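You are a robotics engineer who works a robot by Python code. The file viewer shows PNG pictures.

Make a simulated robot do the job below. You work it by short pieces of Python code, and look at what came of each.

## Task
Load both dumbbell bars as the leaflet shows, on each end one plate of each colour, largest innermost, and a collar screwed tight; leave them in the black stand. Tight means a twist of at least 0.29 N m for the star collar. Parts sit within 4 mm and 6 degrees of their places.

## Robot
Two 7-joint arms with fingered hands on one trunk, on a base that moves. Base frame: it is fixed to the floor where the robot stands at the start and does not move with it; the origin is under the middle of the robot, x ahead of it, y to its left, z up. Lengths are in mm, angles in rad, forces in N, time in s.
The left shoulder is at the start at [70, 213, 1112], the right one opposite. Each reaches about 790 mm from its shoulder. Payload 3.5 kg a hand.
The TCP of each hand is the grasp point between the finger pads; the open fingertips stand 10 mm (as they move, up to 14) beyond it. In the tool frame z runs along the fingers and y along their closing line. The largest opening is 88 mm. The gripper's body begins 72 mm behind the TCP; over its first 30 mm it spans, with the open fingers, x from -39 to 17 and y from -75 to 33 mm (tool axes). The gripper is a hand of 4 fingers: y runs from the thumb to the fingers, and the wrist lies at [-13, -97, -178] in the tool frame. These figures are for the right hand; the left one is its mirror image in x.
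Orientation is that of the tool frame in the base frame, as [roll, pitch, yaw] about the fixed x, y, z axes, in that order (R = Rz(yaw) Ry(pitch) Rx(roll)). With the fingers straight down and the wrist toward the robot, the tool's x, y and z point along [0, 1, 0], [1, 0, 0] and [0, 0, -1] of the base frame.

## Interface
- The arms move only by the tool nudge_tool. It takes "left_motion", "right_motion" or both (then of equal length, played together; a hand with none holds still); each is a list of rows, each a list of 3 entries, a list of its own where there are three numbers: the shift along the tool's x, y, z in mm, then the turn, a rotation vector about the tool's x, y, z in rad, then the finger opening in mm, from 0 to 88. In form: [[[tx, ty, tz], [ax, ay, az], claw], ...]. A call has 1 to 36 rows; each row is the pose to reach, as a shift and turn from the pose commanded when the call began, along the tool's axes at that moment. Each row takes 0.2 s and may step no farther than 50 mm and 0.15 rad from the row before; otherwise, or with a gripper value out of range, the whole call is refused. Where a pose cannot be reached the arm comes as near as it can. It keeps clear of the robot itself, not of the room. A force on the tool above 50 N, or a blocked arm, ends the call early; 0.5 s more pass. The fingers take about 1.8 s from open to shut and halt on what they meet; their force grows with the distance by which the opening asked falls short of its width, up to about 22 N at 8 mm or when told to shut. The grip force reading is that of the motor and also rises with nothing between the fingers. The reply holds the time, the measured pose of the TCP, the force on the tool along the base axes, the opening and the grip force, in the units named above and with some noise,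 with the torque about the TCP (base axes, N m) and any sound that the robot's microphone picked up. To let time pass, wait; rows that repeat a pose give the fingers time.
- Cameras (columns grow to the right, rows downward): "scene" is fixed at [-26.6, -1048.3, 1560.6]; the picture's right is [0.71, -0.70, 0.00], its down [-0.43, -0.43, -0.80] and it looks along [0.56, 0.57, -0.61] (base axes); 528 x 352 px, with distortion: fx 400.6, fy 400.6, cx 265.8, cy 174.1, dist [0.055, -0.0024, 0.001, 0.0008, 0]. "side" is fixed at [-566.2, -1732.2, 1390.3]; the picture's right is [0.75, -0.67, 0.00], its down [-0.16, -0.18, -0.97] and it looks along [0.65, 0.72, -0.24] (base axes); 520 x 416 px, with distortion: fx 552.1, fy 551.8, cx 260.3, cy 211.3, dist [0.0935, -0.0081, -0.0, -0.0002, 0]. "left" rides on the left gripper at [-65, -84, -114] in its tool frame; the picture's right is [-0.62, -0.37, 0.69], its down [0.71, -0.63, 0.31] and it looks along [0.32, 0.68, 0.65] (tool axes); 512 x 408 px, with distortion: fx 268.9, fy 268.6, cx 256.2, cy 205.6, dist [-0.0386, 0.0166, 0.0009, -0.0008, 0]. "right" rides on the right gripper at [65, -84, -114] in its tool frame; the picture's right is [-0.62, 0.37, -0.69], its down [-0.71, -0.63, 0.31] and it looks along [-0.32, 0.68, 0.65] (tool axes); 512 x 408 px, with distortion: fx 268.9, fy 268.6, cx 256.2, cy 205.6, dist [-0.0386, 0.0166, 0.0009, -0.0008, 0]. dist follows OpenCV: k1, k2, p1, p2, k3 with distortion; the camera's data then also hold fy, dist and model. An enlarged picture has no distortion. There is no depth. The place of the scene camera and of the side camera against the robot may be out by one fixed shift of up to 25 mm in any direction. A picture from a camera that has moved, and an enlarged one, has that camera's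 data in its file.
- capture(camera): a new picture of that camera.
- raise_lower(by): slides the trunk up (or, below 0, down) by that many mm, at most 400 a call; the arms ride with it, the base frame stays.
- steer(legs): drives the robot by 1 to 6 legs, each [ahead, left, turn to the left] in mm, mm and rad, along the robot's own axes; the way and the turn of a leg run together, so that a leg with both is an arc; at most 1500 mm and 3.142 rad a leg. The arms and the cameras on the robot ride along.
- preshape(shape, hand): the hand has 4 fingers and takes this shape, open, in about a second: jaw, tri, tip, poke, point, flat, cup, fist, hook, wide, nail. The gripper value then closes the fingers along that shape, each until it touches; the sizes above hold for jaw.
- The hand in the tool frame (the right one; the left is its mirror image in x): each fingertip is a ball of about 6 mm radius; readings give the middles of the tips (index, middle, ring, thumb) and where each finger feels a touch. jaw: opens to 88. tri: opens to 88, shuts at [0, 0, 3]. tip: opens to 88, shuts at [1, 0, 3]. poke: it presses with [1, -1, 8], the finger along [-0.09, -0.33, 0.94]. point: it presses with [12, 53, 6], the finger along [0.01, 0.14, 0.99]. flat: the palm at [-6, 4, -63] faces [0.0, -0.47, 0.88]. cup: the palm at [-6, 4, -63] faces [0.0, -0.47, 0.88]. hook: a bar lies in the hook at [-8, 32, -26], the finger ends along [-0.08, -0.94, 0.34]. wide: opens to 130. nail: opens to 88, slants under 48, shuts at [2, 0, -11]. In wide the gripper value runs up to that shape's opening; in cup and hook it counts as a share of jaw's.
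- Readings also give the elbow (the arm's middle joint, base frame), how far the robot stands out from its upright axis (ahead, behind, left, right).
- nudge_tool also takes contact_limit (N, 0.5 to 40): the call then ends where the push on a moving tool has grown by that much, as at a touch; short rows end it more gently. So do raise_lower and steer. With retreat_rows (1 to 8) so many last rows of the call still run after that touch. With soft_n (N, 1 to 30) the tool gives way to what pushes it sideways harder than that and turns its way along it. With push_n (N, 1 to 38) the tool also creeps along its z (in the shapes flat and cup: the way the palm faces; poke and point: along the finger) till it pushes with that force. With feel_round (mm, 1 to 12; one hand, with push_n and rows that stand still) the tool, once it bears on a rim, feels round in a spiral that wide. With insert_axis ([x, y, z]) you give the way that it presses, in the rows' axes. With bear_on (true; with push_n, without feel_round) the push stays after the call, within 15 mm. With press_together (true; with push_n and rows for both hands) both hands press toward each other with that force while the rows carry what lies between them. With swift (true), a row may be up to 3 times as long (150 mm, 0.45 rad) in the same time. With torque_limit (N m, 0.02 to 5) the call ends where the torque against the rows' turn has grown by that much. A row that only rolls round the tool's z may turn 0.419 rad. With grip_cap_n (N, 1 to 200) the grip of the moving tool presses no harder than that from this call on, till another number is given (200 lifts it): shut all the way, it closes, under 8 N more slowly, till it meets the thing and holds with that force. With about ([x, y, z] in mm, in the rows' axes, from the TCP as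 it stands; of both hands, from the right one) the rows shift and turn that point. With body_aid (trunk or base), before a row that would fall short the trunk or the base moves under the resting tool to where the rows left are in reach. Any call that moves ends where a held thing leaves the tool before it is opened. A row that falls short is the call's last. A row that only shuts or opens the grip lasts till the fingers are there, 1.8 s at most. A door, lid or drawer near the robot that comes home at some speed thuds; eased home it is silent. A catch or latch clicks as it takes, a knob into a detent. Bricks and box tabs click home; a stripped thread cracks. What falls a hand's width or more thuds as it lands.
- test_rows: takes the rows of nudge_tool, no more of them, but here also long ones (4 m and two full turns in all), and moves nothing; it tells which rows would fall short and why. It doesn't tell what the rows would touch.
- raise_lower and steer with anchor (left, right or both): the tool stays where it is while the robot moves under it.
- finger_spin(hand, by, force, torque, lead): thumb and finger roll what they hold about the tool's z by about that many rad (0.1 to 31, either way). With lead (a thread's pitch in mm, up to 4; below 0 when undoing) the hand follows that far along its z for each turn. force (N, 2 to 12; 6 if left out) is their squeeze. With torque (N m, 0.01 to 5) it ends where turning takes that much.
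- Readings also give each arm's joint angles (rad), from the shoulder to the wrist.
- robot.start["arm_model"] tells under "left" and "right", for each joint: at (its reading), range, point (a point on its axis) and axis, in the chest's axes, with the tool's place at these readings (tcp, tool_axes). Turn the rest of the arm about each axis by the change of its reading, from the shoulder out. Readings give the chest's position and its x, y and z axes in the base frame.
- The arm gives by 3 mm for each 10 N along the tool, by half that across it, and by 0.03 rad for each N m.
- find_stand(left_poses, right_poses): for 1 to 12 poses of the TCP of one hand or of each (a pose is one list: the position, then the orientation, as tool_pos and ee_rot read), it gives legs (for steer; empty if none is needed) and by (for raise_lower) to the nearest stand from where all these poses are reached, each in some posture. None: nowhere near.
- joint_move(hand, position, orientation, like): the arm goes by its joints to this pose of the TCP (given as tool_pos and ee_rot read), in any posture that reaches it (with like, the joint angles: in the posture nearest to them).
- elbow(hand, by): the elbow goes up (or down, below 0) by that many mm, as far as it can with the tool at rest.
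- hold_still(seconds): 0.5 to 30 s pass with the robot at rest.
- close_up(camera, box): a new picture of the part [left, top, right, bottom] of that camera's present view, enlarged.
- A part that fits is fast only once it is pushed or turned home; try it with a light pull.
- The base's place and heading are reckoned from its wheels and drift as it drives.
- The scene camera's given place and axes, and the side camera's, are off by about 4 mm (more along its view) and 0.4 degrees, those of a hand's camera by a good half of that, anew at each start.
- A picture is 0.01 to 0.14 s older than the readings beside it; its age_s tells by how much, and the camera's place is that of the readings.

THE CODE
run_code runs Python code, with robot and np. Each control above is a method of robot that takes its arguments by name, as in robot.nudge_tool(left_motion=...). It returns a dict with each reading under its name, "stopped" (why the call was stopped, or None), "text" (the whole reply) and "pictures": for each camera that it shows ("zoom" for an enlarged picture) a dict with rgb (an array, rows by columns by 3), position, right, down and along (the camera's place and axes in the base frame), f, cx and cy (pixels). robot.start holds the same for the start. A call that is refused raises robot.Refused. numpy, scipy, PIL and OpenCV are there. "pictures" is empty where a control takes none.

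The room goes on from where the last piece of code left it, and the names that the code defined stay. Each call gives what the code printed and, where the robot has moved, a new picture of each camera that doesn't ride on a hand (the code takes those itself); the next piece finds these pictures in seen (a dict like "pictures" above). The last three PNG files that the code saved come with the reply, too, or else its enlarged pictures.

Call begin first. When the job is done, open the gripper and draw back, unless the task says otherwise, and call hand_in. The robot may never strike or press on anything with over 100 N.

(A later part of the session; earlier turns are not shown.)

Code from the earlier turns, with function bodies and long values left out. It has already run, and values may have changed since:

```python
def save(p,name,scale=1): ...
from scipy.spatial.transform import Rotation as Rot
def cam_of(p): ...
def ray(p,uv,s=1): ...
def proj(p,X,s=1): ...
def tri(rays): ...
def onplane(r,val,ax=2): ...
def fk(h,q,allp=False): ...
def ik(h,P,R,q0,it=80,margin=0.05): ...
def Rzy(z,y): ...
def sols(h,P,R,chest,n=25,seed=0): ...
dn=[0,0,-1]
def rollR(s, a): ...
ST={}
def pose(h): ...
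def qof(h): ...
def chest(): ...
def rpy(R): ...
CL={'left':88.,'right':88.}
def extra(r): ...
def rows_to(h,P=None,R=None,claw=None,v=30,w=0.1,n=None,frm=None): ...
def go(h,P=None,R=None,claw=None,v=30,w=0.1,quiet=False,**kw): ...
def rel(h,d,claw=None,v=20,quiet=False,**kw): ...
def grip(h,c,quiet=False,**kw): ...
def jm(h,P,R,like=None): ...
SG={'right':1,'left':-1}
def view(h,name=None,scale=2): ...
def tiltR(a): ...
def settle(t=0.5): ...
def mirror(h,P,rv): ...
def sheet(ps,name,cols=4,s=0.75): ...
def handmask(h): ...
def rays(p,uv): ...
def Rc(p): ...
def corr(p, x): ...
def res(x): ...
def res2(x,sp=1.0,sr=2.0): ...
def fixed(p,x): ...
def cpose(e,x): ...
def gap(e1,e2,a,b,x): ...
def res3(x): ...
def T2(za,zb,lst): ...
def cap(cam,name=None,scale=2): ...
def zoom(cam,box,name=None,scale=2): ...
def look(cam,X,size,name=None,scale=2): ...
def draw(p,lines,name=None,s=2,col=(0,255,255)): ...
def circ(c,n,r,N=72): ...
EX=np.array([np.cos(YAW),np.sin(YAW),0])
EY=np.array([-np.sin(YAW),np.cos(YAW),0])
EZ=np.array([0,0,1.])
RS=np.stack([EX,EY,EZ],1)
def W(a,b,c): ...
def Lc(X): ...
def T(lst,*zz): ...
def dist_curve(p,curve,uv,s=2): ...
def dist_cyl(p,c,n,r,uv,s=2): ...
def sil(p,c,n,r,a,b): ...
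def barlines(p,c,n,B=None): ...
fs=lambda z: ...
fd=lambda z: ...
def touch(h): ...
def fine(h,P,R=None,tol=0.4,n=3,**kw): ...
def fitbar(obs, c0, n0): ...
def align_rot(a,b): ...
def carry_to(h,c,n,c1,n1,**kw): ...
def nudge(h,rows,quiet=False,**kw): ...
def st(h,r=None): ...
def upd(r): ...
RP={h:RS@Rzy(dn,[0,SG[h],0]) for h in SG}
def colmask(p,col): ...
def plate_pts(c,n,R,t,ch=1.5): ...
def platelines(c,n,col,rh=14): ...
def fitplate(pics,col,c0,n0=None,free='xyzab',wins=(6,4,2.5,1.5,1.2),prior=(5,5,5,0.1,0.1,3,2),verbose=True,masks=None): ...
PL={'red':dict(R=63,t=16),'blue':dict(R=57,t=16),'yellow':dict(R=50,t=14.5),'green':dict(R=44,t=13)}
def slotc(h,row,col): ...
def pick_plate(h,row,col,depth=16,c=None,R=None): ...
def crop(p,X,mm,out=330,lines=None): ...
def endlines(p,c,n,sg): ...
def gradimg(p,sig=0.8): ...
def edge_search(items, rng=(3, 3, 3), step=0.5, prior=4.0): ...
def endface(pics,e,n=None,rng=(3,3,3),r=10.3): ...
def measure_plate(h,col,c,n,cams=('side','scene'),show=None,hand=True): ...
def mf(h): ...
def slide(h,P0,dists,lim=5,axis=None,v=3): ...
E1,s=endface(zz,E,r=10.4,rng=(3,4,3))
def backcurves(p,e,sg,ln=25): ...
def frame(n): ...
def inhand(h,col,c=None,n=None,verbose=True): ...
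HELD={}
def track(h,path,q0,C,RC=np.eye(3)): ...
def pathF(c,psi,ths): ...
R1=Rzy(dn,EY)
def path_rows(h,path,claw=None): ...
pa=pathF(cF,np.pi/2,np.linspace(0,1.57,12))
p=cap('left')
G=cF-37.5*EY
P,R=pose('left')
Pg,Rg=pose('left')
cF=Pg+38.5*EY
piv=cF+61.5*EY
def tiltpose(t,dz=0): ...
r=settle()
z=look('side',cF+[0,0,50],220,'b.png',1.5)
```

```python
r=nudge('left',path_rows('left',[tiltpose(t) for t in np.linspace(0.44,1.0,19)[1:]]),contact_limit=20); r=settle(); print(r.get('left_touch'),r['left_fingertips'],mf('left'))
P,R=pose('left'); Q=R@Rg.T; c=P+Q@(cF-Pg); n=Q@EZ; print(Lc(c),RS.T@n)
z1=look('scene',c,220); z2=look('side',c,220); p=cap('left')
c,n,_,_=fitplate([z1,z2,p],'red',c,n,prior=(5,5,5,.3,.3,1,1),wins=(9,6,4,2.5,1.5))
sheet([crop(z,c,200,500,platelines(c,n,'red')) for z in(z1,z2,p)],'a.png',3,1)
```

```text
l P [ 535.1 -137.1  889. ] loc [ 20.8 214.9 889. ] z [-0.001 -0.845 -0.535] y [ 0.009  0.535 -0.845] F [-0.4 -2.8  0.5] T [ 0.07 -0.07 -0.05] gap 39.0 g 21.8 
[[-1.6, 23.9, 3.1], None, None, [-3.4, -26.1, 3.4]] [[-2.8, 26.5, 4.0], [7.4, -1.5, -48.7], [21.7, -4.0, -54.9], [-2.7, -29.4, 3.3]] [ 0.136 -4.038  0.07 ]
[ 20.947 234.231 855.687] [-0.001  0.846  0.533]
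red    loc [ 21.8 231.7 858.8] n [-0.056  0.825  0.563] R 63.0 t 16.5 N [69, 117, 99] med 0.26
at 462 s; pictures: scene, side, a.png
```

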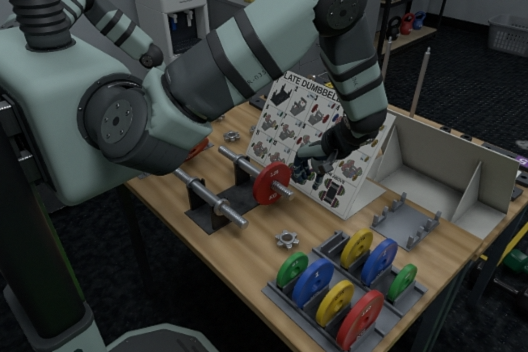

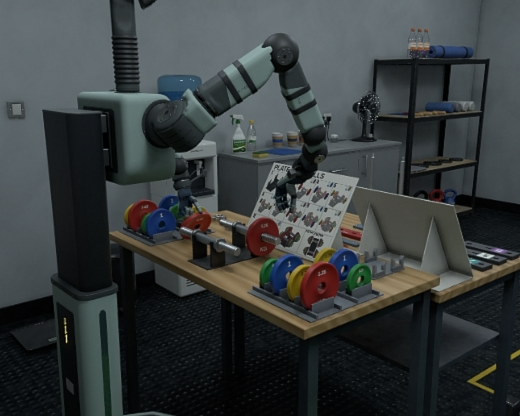

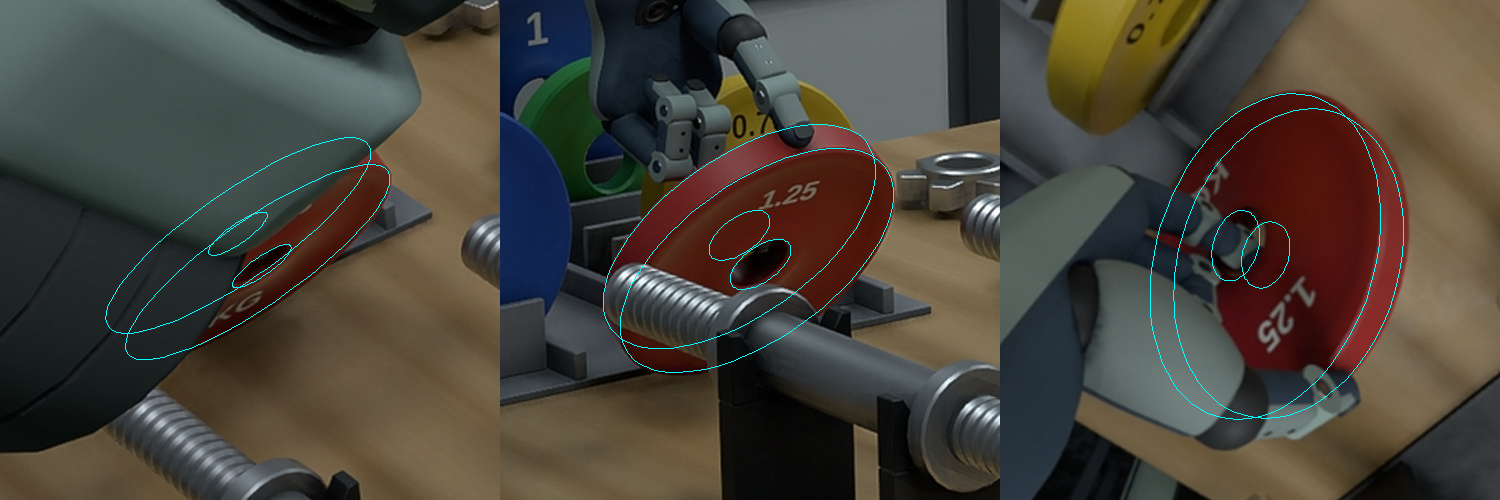

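```python
P,R=pose('left'); hc=R.T@(c-P); hn=R.T@n
r=rel('left',[0,0,6],v=1.5); settle(); print(mf('left'),ST.get('left_touch'))
P,R=pose('left'); c=P+R@hc; n=R@hn; Qt=Rot.from_matrix(align_rot(n,EY)).as_rotvec(); l0=Lc(c); path=[]
for s in np.linspace(0,1,25)[1:]:
    Rn=Rot.from_rotvec(Qt*s).as_matrix()@R; nn=Rn@hn; ct=abs(nn[2]); stt=np.sqrt(1-ct*ct)
    sy=min(1,s*1.15); cc=W(l0[0]+(10-l0[0])*sy,l0[1]+(174-l0[1])*sy,804+63*stt+6.75*ct); path.append((cc-Rn@hc,Rn))
print(l0,Lc(path[0][0]+path[0][1]@hc))
r=nudge('left',path_rows('left',path),contact_limit=15); r=settle(); print(r.get('left_touch'),r['left_fingertips'],mf('left'))
P,R=pose('left'); c=P+R@hc; n=R@hn; print(Lc(c),RS.T@n)
z1=look('scene',c,220); z2=look('side',c,220); p=cap('left')
c,n,_,_=fitplate([z1,z2,p],'red',c,n,prior=(5,5,5,.3,.3,1,1),wins=(9,6,4,2.5,1.5))
sheet([crop(z,c,220,500,platelines(c,n,'red')) for z in(z1,z2,p)],'a.png',3,1)
```

```text
l P [ 535.3 -135.   894.5] loc [ 20.9 217.  894.5] z [-0.003 -0.847 -0.531] y [ 0.003  0.531 -0.847] F [ 1.5 -2.1 -8.4] T [-0.14 -0.03 -0.04] gap 39.7 g 21.5 
[ 0.287 -0.808 -8.63 ] [[-2.2, 26.3, 2.4], None, None, [-2.8, -22.2, 2.8]]
[ 21.595 233.426 864.577] [ 21.039 230.578 860.701]
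l P [ 520.2 -172.   901.4] loc [  7.6 179.3 901.4] z [-0.055 -0.998  0.018] y [ 0.02  -0.019 -1.   ] F [ 0.1  2.7 -2.9] T [ 0.32 -0.04  0.02] gap 38.6 g 21.8 
[[-1.3, 25.7, 3.3], None, None, [-2.3, -24.3, 2.1]] [[-1.3, 28.0, 3.3], [7.4, -1.5, -48.7], [21.7, -4.0, -54.9], [-1.8, -28.9, 3.7]] [-0.261  2.621 -2.07 ]
[  8.807 176.996 866.867] [-0.001  1.     0.014]
red    loc [ 10.7 181.7 864.5] n [-0.091  0.991  0.101] R 63.0 t 16.5 N [104, 124, 90] med 0.20
at 470 s; pictures: scene, side, a.png
```

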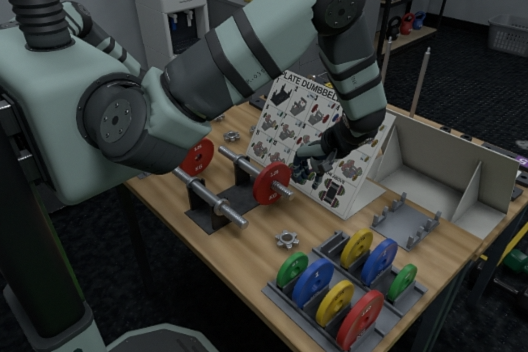

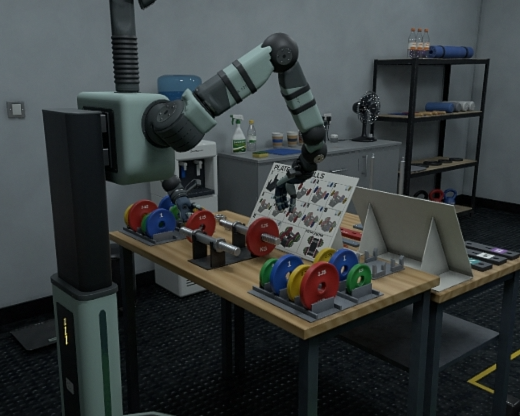

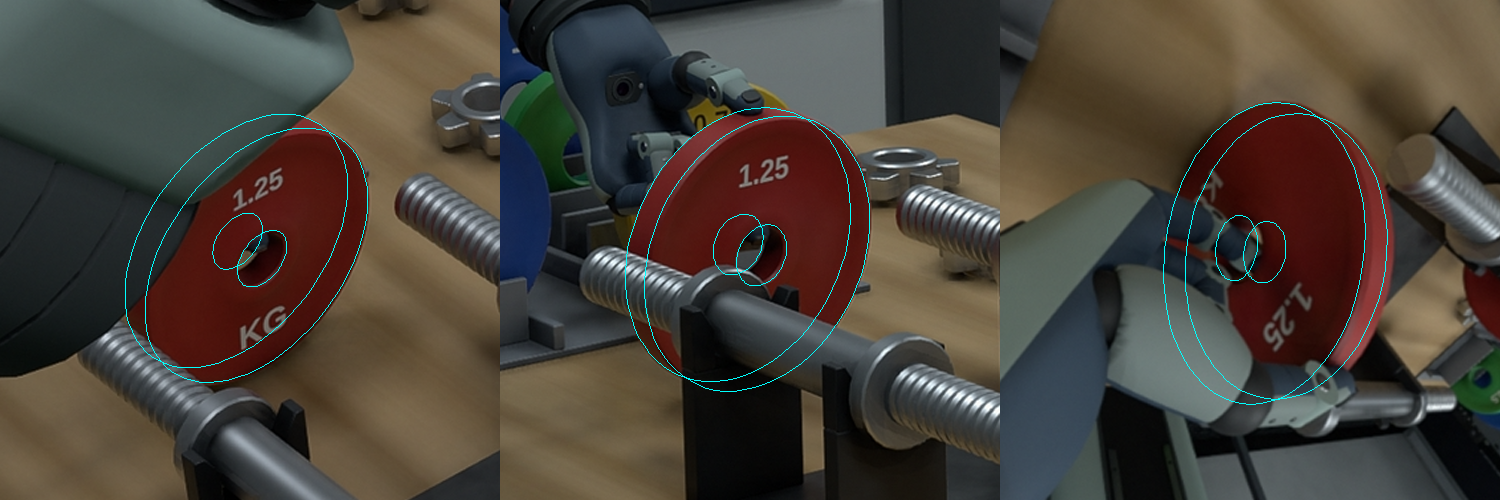

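```python
r=rel('left',[0,0,7],v=1.5); settle(1); print(mf('left'),ST.get('left_touch'))
def meas3(h,col,c,n,cams=('scene','side'),name='a.png',mm=220,hand=True):
    zz=[look(cam,c,220) for cam in cams]+([cap(h)] if hand else [])
    c,n,_,_=fitplate(zz,col,c,n,prior=(5,5,5,.3,.3,1,1),wins=(9,6,4,2.5,1.5))
    sheet([crop(z,c,mm,400,platelines(c,n,col)) for z in zz],name,3,1); return c,n
c,n=meas3('left','red',c+[0,-3,4],EY)
```

```text
l P [ 519.5 -172.   905.8] loc [  6.9 179.3 905.8] z [-0.057 -0.998  0.024] y [ 0.019 -0.025 -1.   ] F [ 0.1  1.3 -9.9] T [0.07 0.02 0.  ] gap 41.0 g 22.0 
[ 0.03   0.662 -9.89 ] [[-2.0, 29.8, 3.1], None, None, [-2.8, -20.8, 1.8]]
red    loc [ 10.5 179.4 864.3] n [-0.075  0.996  0.046] R 63.0 t 16.5 N [102, 123, 93] med 0.21
at 473 s; pictures: scene, side, a.png
```

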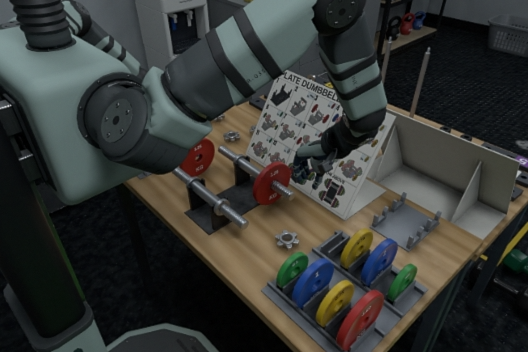

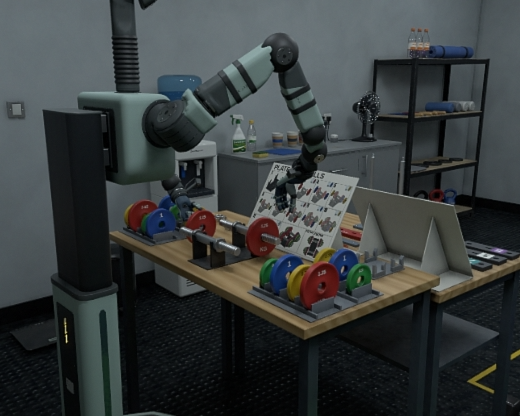

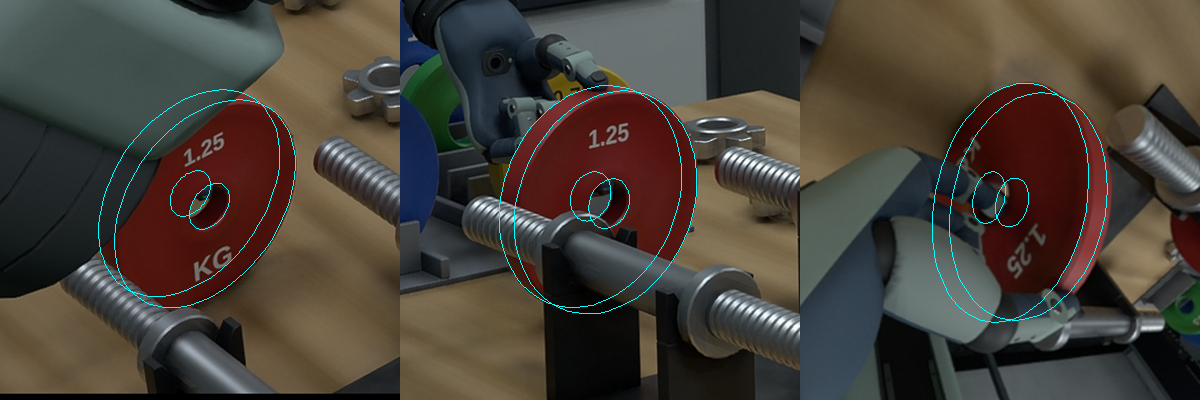

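```python
r=rel('left',2*EY+[0,0,-5],v=1.5); settle(1); print(mf('left'),ST.get('left_touch'),ST['left_wrist_torque'])
c,n=meas3('left','red',c,EY)
```

```text
l P [ 520.2 -171.3  905.4] loc [  7.5 180.  905.4] z [-0.055 -0.998  0.026] y [ 0.021 -0.027 -0.999] F [-0.9  0.4 -1. ] T [ 0.02  0.01 -0.03] gap 40.5 g 21.9 
[-0.265  0.749 -1.64 ] [[-2.0, 27.3, 4.0], None, None, [-1.3, -22.9, 1.6]] [0.03, -0.03, -0.02]
red    loc [  9.5 178.6 864.5] n [-0.073  0.996  0.052] R 63.0 t 16.5 N [99, 123, 92] med 0.14
at 475 s; pictures: scene, side, a.png
```

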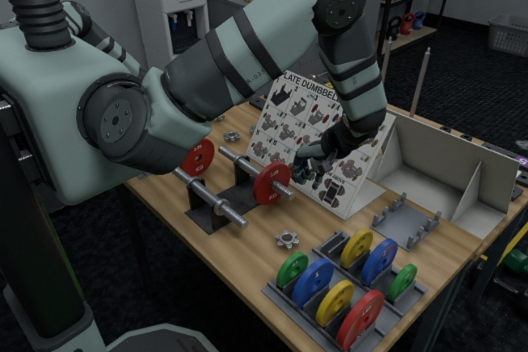

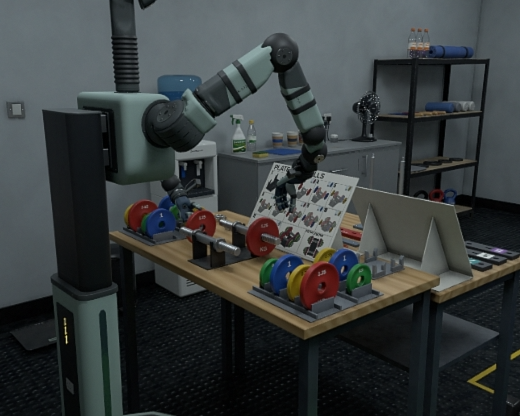

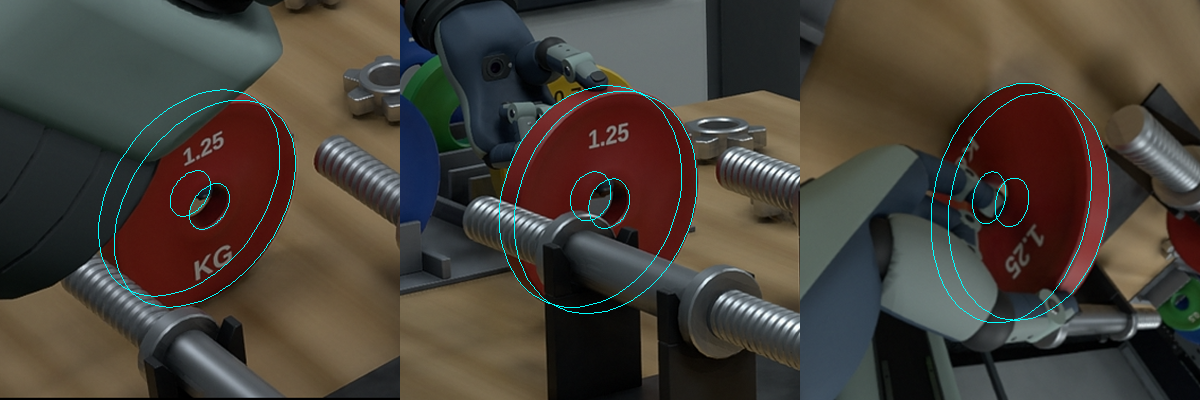

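```python
r=rel('left',3*EY,v=1.5); settle(0.5)
grip('left',52,quiet=True); grip('left',64,quiet=True); settle(3); st('left'); print(ST.get('left_touch'),ST['left_fingertips'])
c,n=meas3('left','red',c,EY)
settle(2); c,n=meas3('left','red',c,EY)
```

```text
l P [ 520.2 -169.2  904.5] loc [  7.4 182.1 904.5] z [-0.058 -0.998  0.029] y [ 0.019 -0.03  -0.999] F [-1.5 -0.7 -3.1] T [-0.07  0.03 -0.05] gap 41.2 g 22.2 
l P [ 521.5 -168.   903. ] loc [  8.7 183.4 903. ] z [-0.059 -0.998  0.026] y [ 0.019 -0.027 -0.999] F [ 0.6 -0.4 -0.2] T [ 0.   -0.03  0.  ] gap 63.4 g 0.0 
None [[0.2, 38.6, 3.2], [7.2, -3.5, -39.3], [20.7, -6.4, -46.4], [-0.5, -39.4, 2.0]]
red    loc [  9.3 181.6 864.5] n [-0.077  0.997 -0.009] R 63.0 t 16.5 N [95, 121, 94] med 0.17
red    loc [  9.2 181.6 864.6] n [-0.078  0.997 -0.009] R 63.0 t 16.5 N [95, 120, 94] med 0.14
at 483 s; pictures: scene, side, a.png
```

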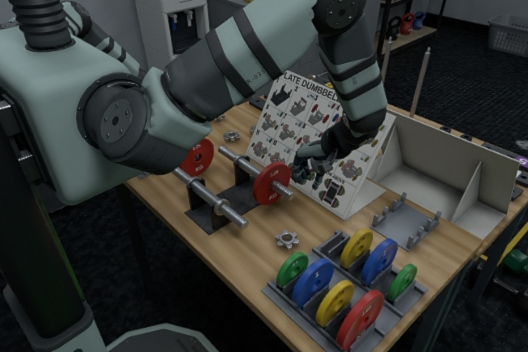

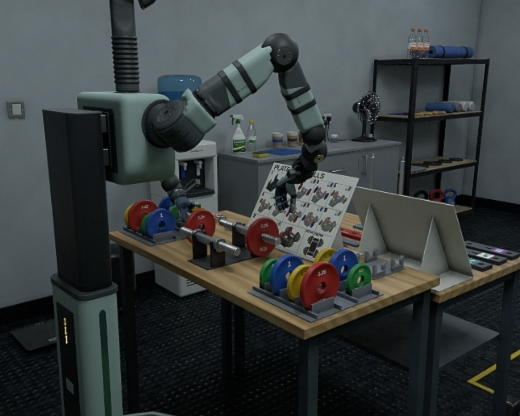

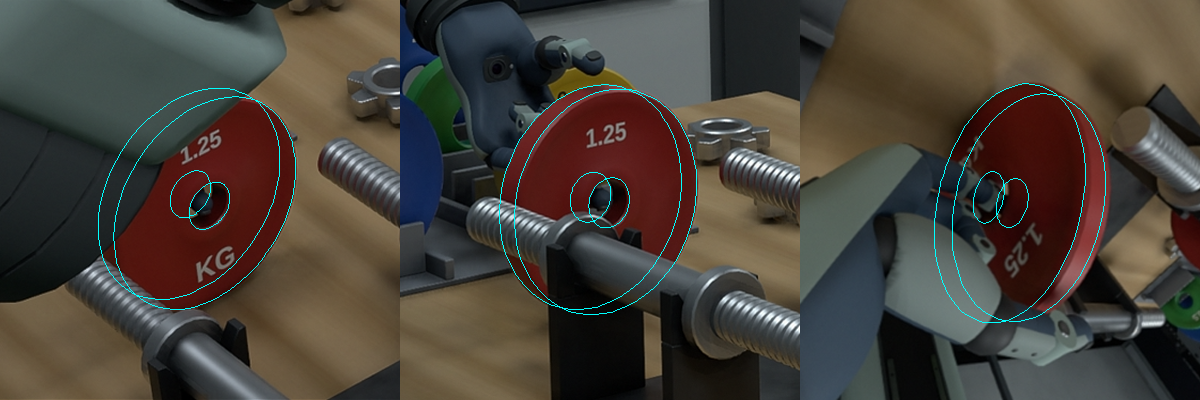

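```python
cS,nS=c,n
P,R=pose('left'); tip=P+R@np.array([0,38.6,3.2]); path=[]
for s in np.linspace(0,1,13)[1:]:
    Q=Rot.from_rotvec(EX*0.2*s).as_matrix(); path.append((tip+nS*27*s+Q@(P-tip),Q@R))
r=nudge('left',path_rows('left',path),contact_limit=4)
if not r['stopped']:
    r=rel('left',4*EY+[0,0,90],v=8,contact_limit=4)
settle()
if not r['stopped']:
    go('left',W(10,215,1020),quiet=True)
    upd(robot.preshape(shape='jaw',hand='left')); CL['left']=88
    Rp=Rzy(dn,-nS)
    print(robot.test_rows(left_motion=rows_to('left',W(10,200,1000),Rp))['text'].split('left fingertips')[0])
c,n=meas3('left','red',cS,nS,hand=False)
```

```text
l P [ 518.6 -149.8  903.5] loc [  4.9 201.4 903.5] z [-0.058 -0.984 -0.166] y [ 0.017  0.166 -0.986] F [ 0.2 -0.2  1.3] T [0.   0.   0.02] gap 63.4 g 0.0 
l P [ 520.9 -145.9  993.5] loc [  7.1 205.4 993.5] z [-0.052 -0.984 -0.172] y [ 0.022  0.171 -0.985] F [ 0.2 -0.2 -0.9] T [ 0.01 -0.01  0.  ] gap 63.4 g 0.0 
Traceback (most recent call last):
  File "code74", line 14, in <module>
    print(robot.test_rows(left_motion=rows_to('left',W(10,200,1000),Rp))['text'].split('left fingertips')[0])
          ~~~~~~~~~~~~~~~^^^^^^^^^^^^^^^^^^^^^^^^^^^^^^^^^^^^^^^^^^^^^^^
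Refused: the rows must be a list of 1 to 36 entries
at 494 s; pictures: scene, side
```

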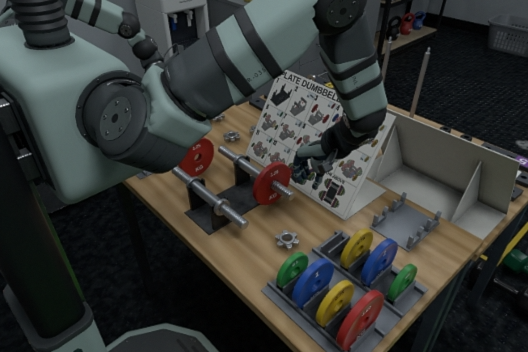

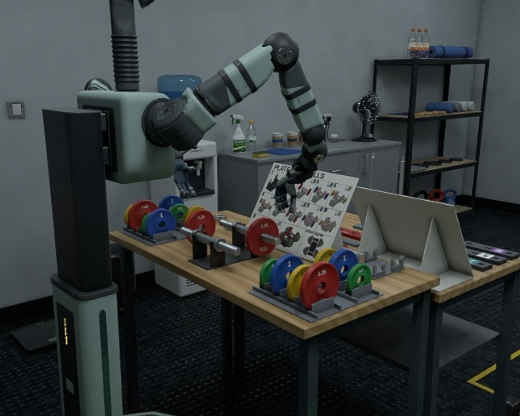

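```python
def ok_rows(h,P,R):
    t=robot.test_rows(**{h+'_motion':rows_to(h,P,R,n=12)})['text']; g=t.startswith('every')
    if not g: print('REACH',t.split(h+' fingertips')[0][:300])
    return g
Rm=RS@Rzy([0,-0.7,-0.7],[1,0,0])
if ok_rows('left',W(40,220,1020),Rm): go('left',W(40,220,1020),Rm,claw=34,w=0.11)
if ok_rows('left',W(10,190,1000),Rp): go('left',W(10,190,1000),Rp,w=0.11)
settle(); print(qof('left'))
cS,nS=meas3('left','red',cS,nS)
```

```text
l P [ 556.  -134.8 1018.4] loc [  41.6  218.1 1018.4] z [-0.006 -0.705 -0.709] y [ 1.    -0.002 -0.006] F [ 0.4  0.1 -0.7] T [-0.02  0.   -0.02] gap 34.4 g 0.1 
l P [ 522.3 -162.6 1001. ] loc [   9.2  188.8 1001. ] z [ 0.005 -0.006 -1.   ] y [ 0.079 -0.997  0.007] F [ 0.5 -0.3  0.5] T [ 0.02  0.01 -0.03] gap 34.4 g 0.1 
[ 2.335  0.78   0.264  2.035  0.108 -0.468 -1.906]
red    loc [  8.8 181.4 864.5] n [-0.07   0.998 -0.007] R 63.0 t 16.5 N [91, 121, 167] med 0.16
at 503 s; pictures: scene, side, a.png
```

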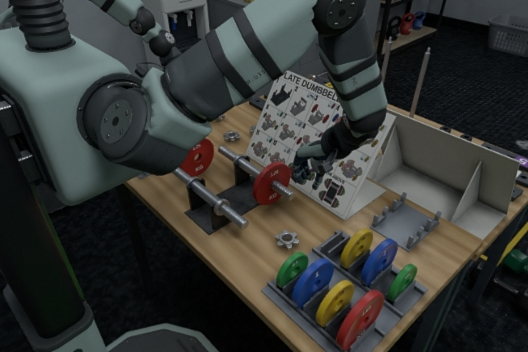

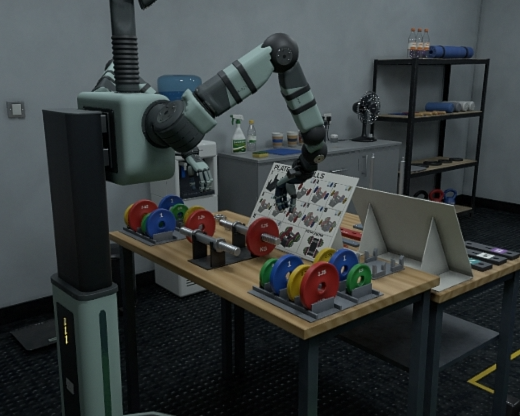

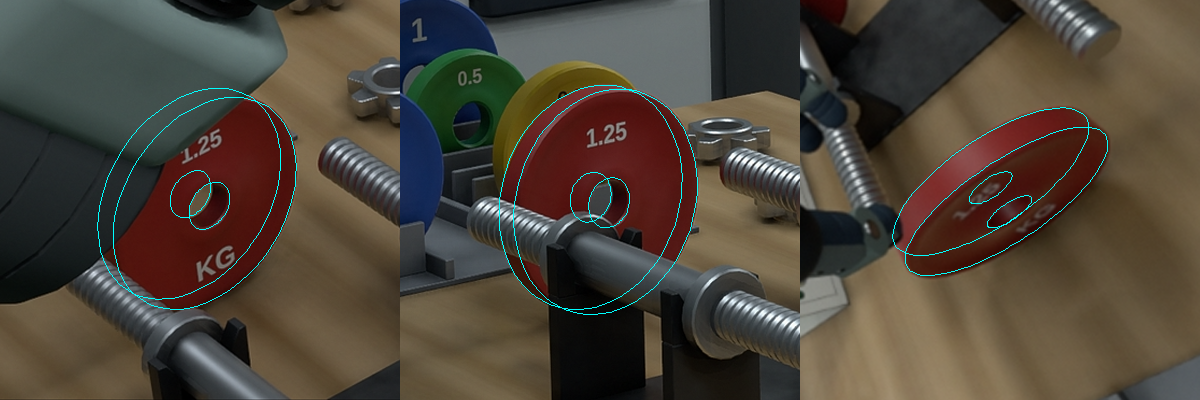

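```python
def pick_plate(h,row,col,depth=16,c=None,R=None):
    c=slotc(h,row,col) if c is None else c; R=RP[h] if R is None else R
    G=c+EZ*(PL[col]['R']-depth+3)-2*EX+1.0*R[:,1]; op=PL[col]['t']+16
    top=np.array([G[0],G[1],max(c[2]+PL[col]['R']+24,955)])
    go(h,top,R,claw=op,quiet=True); settle(); go(h,[G[0],G[1],c[2]+PL[col]['R']+16],R,v=10,quiet=True,contact_limit=5); settle()
    r=go(h,G,R,v=8,contact_limit=5,quiet=True); settle()
    if r['stopped']: return False
    for k in range(3):
        fine(h,G,R,tol=0.9,n=2,contact_limit=5)
        grip(h,0,quiet=True); r=settle(1.5); t=r.get(h+'_touch'); print('   touch',t,'g',r[h+'_grasp_force'],'F',mf(h).round(1))
        tips=np.array(r[h+'_fingertips'])
        if t and t[0] and t[3] and abs(tips[0,0]-4.7*SG[h])<3.5 and abs(tips[3,0])<3.5 and r[h+'_grasp_force']>19: break
        print('   regrasp'); grip(h,op,quiet=True); settle()
    else: return False
    P,R=pose(h); HELD[h]=(R.T@(c-P),R.T@EY); print('   in hand',HELD[h][0].round(1)); return True
def held(h): P,R=pose(h); return P+R@HELD[h][0],R@HELD[h][1]
def seen_plate(h,col,cams=('side','scene'),hand=False,wins=(6,4,2.5,1.5,1.2)):
    c,n=held(h); zz=[look(cam,c,PL[col]['R']*2.7) for cam in cams]
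    if hand: zz.append(look(h,c,PL[col]['R']*2.4))
    c,n,_,_=fitplate(zz,col,c,n,wins=wins,verbose=False); P,R=pose(h); HELD[h]=(R.T@(c-P),R.T@n); seen_plate.pics=zz
    print('   seen',Lc(c).round(1),(RS.T@n).round(3),[len(o[1]) for o in fitplate.obs],'in hand',HELD[h][0].round(1)); return c,n
def show_plate(col,c,n,name='a.png',extra=lambda z:[]):
    sheet([crop(z,c,PL[col]['R']*3,400,platelines(c,n,col)+extra(z)) for z in seen_plate.pics],name,3,1)
if pick_plate('left',None,'red',32,c=cS,R=Rp):
    HELD['left']=(HELD['left'][0],pose('left')[1].T@nS)
    rel('left',[0,0,14],v=3); settle(); print(mf('left'))
    c,n=seen_plate('left','red',hand=True); show_plate('red',c,n)
```

```text
l P [ 519.  -169.   898.7] loc [  6.2 182.3 898.7] z [ 0.001 -0.008 -1.   ] y [ 0.078 -0.997  0.008] F [0.5 0.  0.4] T [ 0.03  0.   -0.04] gap 32.8 g 0.0 
   touch [[-4.5, 6.5, 3.0], [9.5, 5.6, 2.9], [23.0, 4.9, 0.3], [0.0, -9.4, 2.3]] g 22.3 F [ 1.4 -0.5  0.4]
   in hand [ 2.5  0.9 34.2]
l P [ 519.5 -169.2  913. ] loc [  6.7 182.1 913. ] z [-0.002 -0.008 -1.   ] y [ 0.079 -0.997  0.008] F [ -0.3   0.4 -12.3] T [-0.01  0.06  0.  ] gap 7.1 g 21.5 
[ -0.166  -0.308 -12.22 ]
   seen [ 10.  185.5 873.4] [-0.301  0.952  0.053] [94, 105, 151] in hand [ 3.7 -3.6 39.5]
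at 516 s; pictures: scene, side, a.png
```

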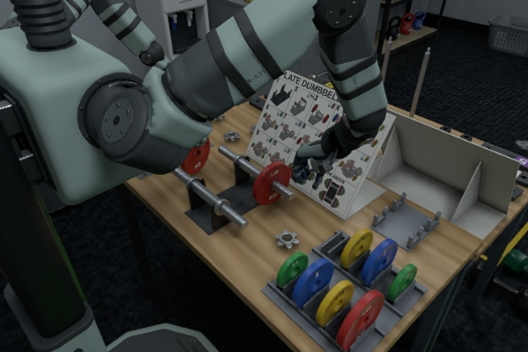

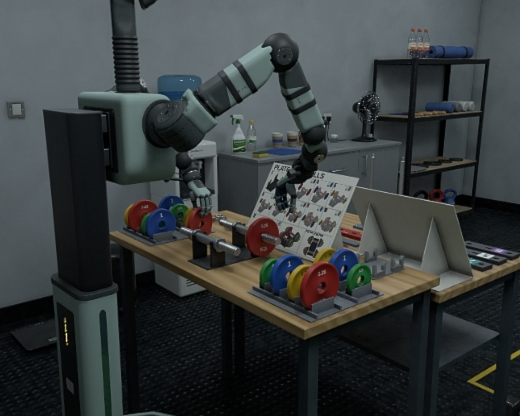

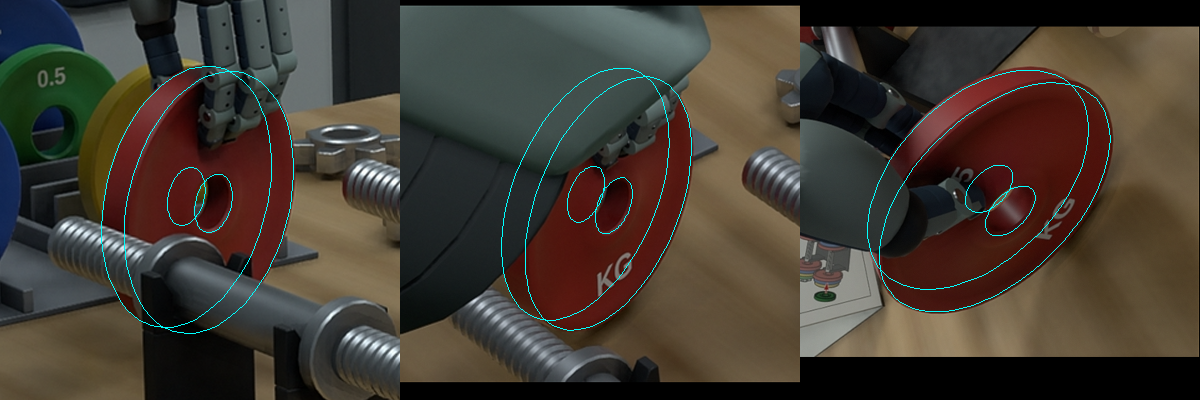

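```python
for i in range(3):
    r=settle(1.5); print(r.get('left_touch'),r['left_finger_gap'],r['left_grasp_force']); c,n=seen_plate('left','red')
show_plate('red',c,n)
```

```text
[[-6.5, 7.1, 3.4], [9.0, 4.6, 3.1], [22.2, 2.9, -1.4], [-1.4, -10.2, 2.6]] 6.8 22.0
   seen [  6.9 183.4 873.3] [-0.22   0.975  0.027] [103, 93] in hand [ 0.1 -1.7 39.5]
[[-6.7, 7.2, 3.1], [9.2, 4.9, 2.7], [21.9, 2.4, -0.7], [-2.0, -9.7, 3.2]] 6.8 22.3
   seen [  6.7 183.  873.3] [-0.22   0.975  0.028] [103, 94] in hand [-0.1 -1.3 39.5]
[[-5.9, 7.2, 2.7], [8.2, 5.1, 3.2], [21.8, 3.9, -0.9], [-0.3, -10.4, 3.0]] 6.8 21.1
   seen [  6.8 183.1 873.2] [-0.215  0.976  0.028] [104, 95] in hand [ 0.  -1.5 39.5]
at 521 s; pictures: scene, side, a.png
```

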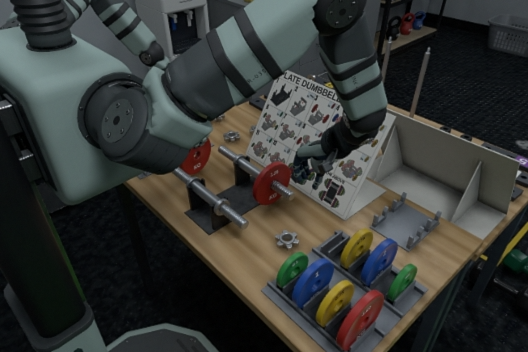

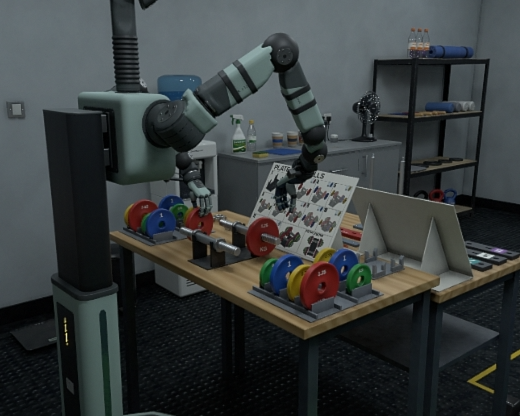

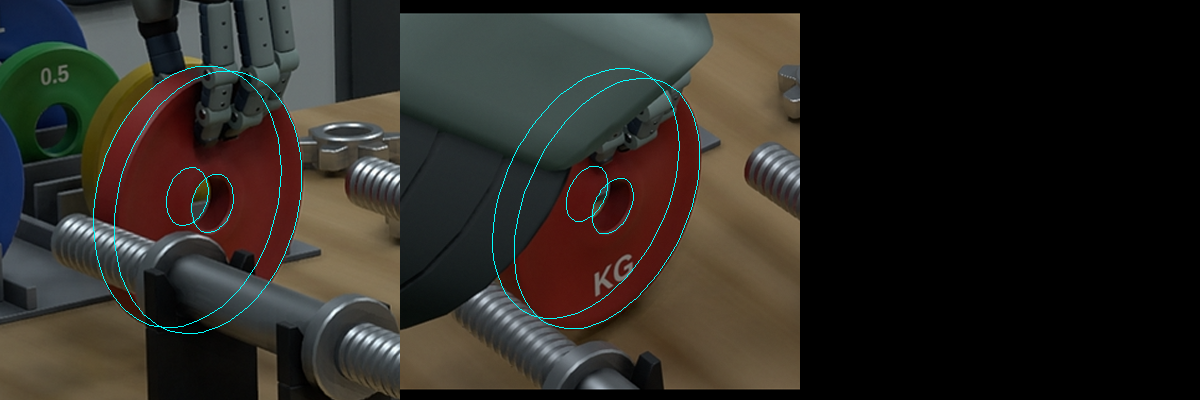

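```python
def find_end(h,e,cams=('side','scene'),rng=(3,4,3)):
    zz=[look(cam,e,50) for cam in cams]
    if h=='right': E,s=endface(zz,e,r=10.4,rng=rng); L=lambda z:[circ(E,EY,10.4)]
    else:
        d,s=edge_search([(z,backcurves(z,e,1)) for z in zz],rng); E=e+RS@d; L=lambda z:backcurves(z,E,1)
    find_end.pics=[crop(z,E,60,400,L(z)) for z in zz]; print('   end',Lc(E).round(1),'score %.2f'%s); return E
def line_up(h,col,E,stand,cams=('side','scene'),nb=None,tol=0.5):
    nb=EY if nb is None else nb; T_=E-SG[h]*nb*stand
    for i in range(5):
        c,n=seen_plate(h,col,cams); e=RS.T@(c-T_)
        if abs(e[0])<tol and abs(e[2])<tol and abs(e[1])<2.5 and np.linalg.norm(n-nb)<0.04: return True
        nn=n+(nb-n)*(0.75 if np.linalg.norm(n-nb)>0.025 else 0); carry_to(h,c,n,T_,nn,v=3,w=0.03,quiet=True); settle(1)
    c,n=seen_plate(h,col,cams); e=RS.T@(c-T_); return abs(e[0])<1.1 and abs(e[2])<0.9
EL=find_end('left',W(79,151.6,877.2)); ep=find_end.pics
c,n=held('left'); carry_to('left',c,n,EL+EY*28,EY,v=6,w=0.03); settle(1)
print(line_up('left','red',EL,17)); c,n=held('left')
sheet(ep+[crop(z,c,190,400,platelines(c,n,'red')) for z in seen_plate.pics],'a.png',4,0.9)
```

```text
end [ 79.4 152.1 877. ] score 0.71
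l P [ 592.9 -176.   915. ] loc [ 80.4 178.7 915. ] z [-0.007 -0.034 -0.999] y [-0.132 -0.991  0.035] F [  0.6   0.5 -12.2] T [ 0.    0.02 -0.01] gap 6.0 g 22.3 
   seen [ 79.3 179.7 876. ] [0.023 1.    0.002] [122, 114] in hand [-0.1 -1.3 37.4]
   seen [ 80.1 169.4 878. ] [0.016 1.    0.007] [131, 124] in hand [-0.7 -1.3 39.5]
   seen [ 79.1 168.5 878. ] [0.022 1.    0.005] [130, 123] in hand [-0.7 -1.8 38.5]
   seen [ 79.6 168.9 876.6] [-0.035  0.999  0.002] [113, 126] in hand [-1.8 -2.3 38.3]
True
at 531 s; pictures: scene, side, a.png
```

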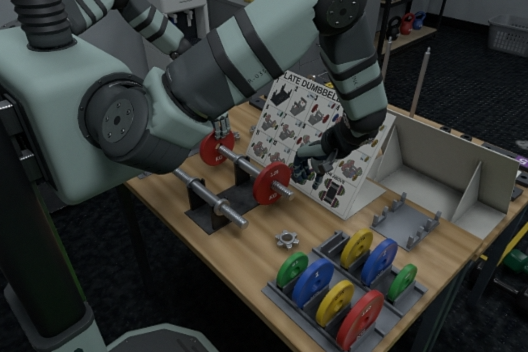

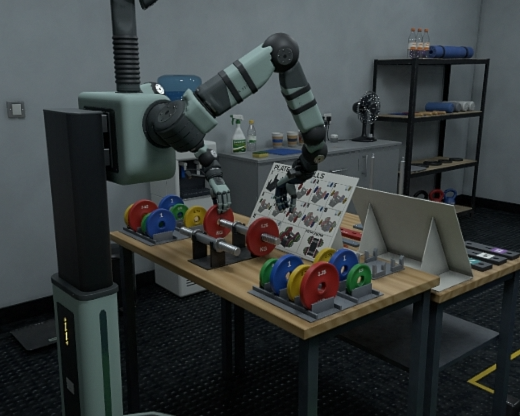

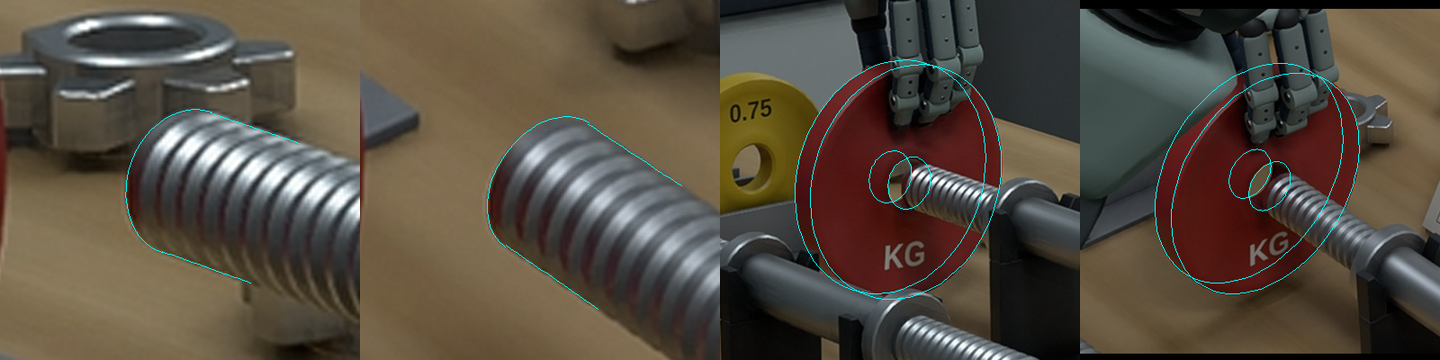

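```python
def slide(h,P0,dists,lim=10,axis=None,v=3,adapt=None):
    ax=EY*SG[h] if axis is None else axis; P0=np.array(P0); log=[]; ok=True
    for d in dists:
        r=go(h,P0+ax*d,None,v=v,contact_limit=lim,quiet=True); settle(); F=mf(h)
        log.append(f"{d:.0f}:{F[0]:.1f},{F[1]:.1f},{F[2]:.1f}")
        if adapt is not None:
            P0=P0+EZ*np.clip((F[2]+adapt*0.8)*0.12,-0.6,0.6)+EX*np.clip(F[0]*0.2,-0.5,0.5)
        if r['stopped'] or abs(F[1])>6: ok=False; break
    print('   slide',' | '.join(log)); slide.P0=P0; return ok
c,n=held('left'); P0=pose('left')[0]+(EL-c)
ok=slide('left',P0,[-10,-5,0,6,13,22],adapt=12.3)
c,n=seen_plate('left','red'); show_plate('red',c,n)
```

```text
slide -10:0.1,0.3,-12.3 | -5:0.0,2.5,-9.5 | 0:-1.2,3.5,-9.4 | 6:-1.7,1.2,-7.4 | 13:-1.0,0.9,-9.7 | 22:-0.7,0.9,-6.8
   seen [ 78.4 128.6 876.8] [-0.002  1.    -0.005] [100, 139] in hand [-1.  -0.6 38.2]
at 540 s; pictures: scene, side, a.png
```

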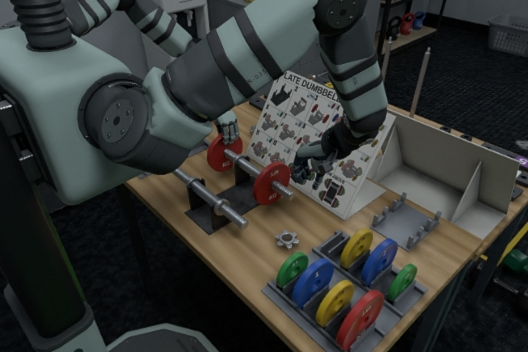

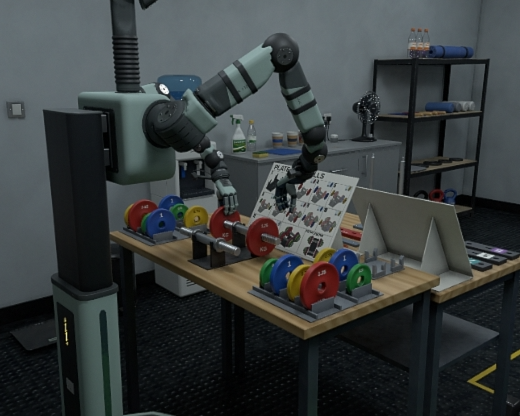

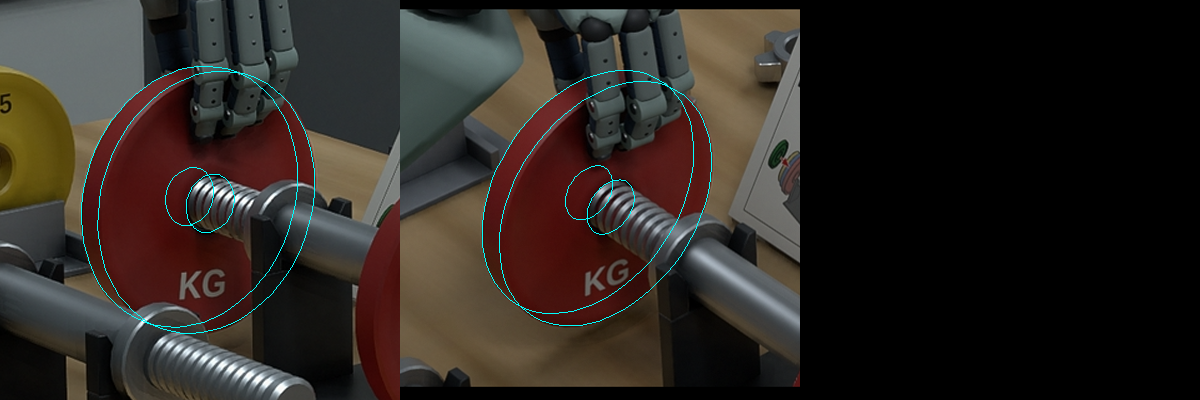

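```python
ok=slide('left',slide.P0,[34,46,58,68,74,79],adapt=12.3)
grip('left',28,quiet=True); settle(); rel('left',[0,0,50],v=8,contact_limit=6); settle()
def on_bar(h,col,E,d,cams=('side','scene')):
    c=E+SG[h]*EY*d-EZ*0.5; zz=[look(cam,c,PL[col]['R']*2.7) for cam in cams]; c,n,_,_=fitplate(zz,col,c,EY,verbose=False); seen_plate.pics=zz
    print('   on bar',col,Lc(c).round(1),(RS.T@n).round(3),[len(o[1]) for o in fitplate.obs],'from end %.1f'%((c-E)@EY*SG[h])); return c,n
ER=find_end('right',E1); c,n=on_bar('left','red',EL,77.5); show_plate('red',c,n)
p=cap('left'); fitplate([p],'red',c); z=look('left',EL,60); print(Lc(endface([z],EL,r=10.4,rng=(3,3,0))[0]))
```

```text
slide 34:-0.8,1.0,-8.7 | 46:0.4,1.6,-6.3 | 58:-0.4,3.1,-4.4 | 68:-1.0,0.5,-6.9 | 74:-1.2,0.5,-6.3 | 79:-1.2,3.0,-6.1
l P [ 589.1 -281.   966.4] loc [ 81.4  73.6 966.4] z [-0.007 -0.034 -0.999] y [-0.14  -0.989  0.035] F [-0.7  1.   0.4] T [-0.02  0.   -0.02] gap 28.1 g 0.1 
   end [  78.7 -154.4  877.1] score 0.52
   on bar red [ 78.6  73.6 876.8] [ 0.002  1.    -0.002] [101, 143] from end 78.5
red    loc [ 78.5  73.  875.6] n [ 0.004  1.    -0.005] R 63.0 t 16.5 N [139] med 0.09
[ 80.2 149.6 877. ]
at 557 s; pictures: scene, side, a.png
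```

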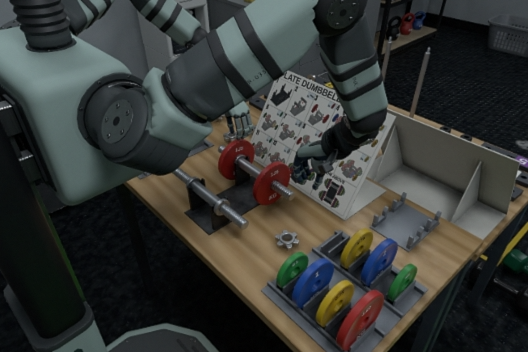

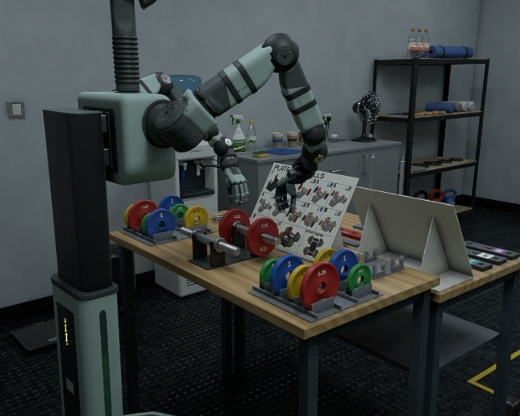

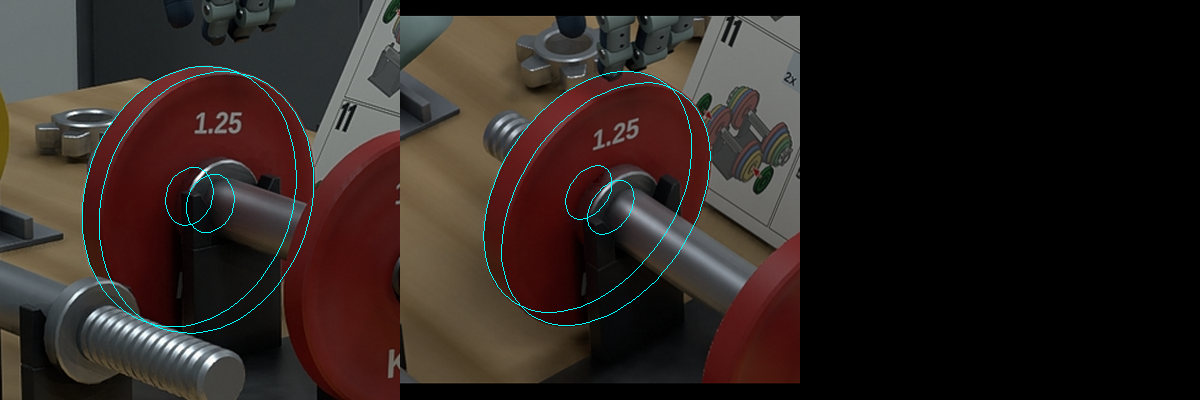

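```python
go('left',W(76,250,1000),RP['left'],quiet=True)
r=upd(robot.preshape(shape='tri',hand='left')); CL['left']=88; grip('left',32,quiet=True); r=settle(); print(r['left_fingertips'])
go('left',W(74,490,985),RP['left'],quiet=True)
c=slotc('left','far','blue'); col='blue'; h='left'; R=RP[h]
G=c+EZ*(PL[col]['R']-24+3)+1.0*R[:,1]
settle(); go(h,[G[0],G[1],c[2]+PL[col]['R']+16],R,v=10,quiet=True,contact_limit=5); settle()
r=go(h,G,R,v=8,contact_limit=5,quiet=True); settle(); fine(h,G,R,tol=0.9,n=2,contact_limit=5)
grip(h,0,quiet=True); r=settle(2); print(r.get('left_touch'),r['left_fingertips'],r['left_grasp_force'])
P,R=pose(h); HELD[h]=(R.T@(c-P),R.T@EY); inhand(h,col)
rel(h,[0,0,14],v=3,quiet=True); settle(1); print(mf(h)); inhand(h,col)
rel(h,[0,0,26],v=4,quiet=True); settle(1); inhand(h,col); print(ST.get('left_touch'))
p=cap(h); draw(p,platelines(*held(h),col),'a.png',1.5)
```

```text
[[-6.9, 21.3, 3.0], [7.6, 22.3, 3.3], [21.3, -6.1, -46.2], [-0.9, -23.4, 1.8]]
   extra {'left hand out of reach, approached as far as the arm can': 'row 5 (row 5: the arm is stretched; short by 4.0 mm and 0.0 rad)'}
   extra {'left hand out of reach, approached as far as the arm can': 'row 1 (row 1: the arm is stretched; short by 4.0 mm and 0.0 rad)'}
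l P [599.7 132.2 900.9] loc [ 73.  486.9 900.9] z [ 0.004  0.003 -1.   ] y [-0.002 -1.    -0.003] F [ 0.3 -0.5  0. ] T [ 0.01 -0.02  0.04] gap 32.5 g 0.0 
[[-12.0, 3.6, 2.1], [8.7, 4.4, 3.4], None, [-0.5, -11.5, 1.5]] [[-12.0, 6.3, 3.3], [7.6, 6.9, 3.6], [20.4, -4.6, -55.5], [-1.0, -15.5, 2.4]] 22.6
   t 578.7 in hand [ 2.8 -2.9 35.6] [ 0.043 -0.999  0.002] N 103 gap 7.3 tips x [-12.0, 7.6, 20.4, -1.0]
[ 0.061 -0.668 -9.72 ]
   t 582.2 in hand [ 2.7 -5.  37. ] [ 0.026 -1.     0.002] N 111 gap 6.8 tips x [-10.2, 8.8, 20.4, 1.2]
   t 585.4 in hand [ 0.5 -5.8 36.3] [ 0.043 -0.999 -0.023] N 147 gap 7.0 tips x [-8.1, 8.8, 20.4, 1.2]
[[-8.5, 3.9, 3.0], [9.2, 4.4, 2.9], None, [0.1, -12.5, 1.9]]
at 585 s; pictures: scene, side, a.png
```

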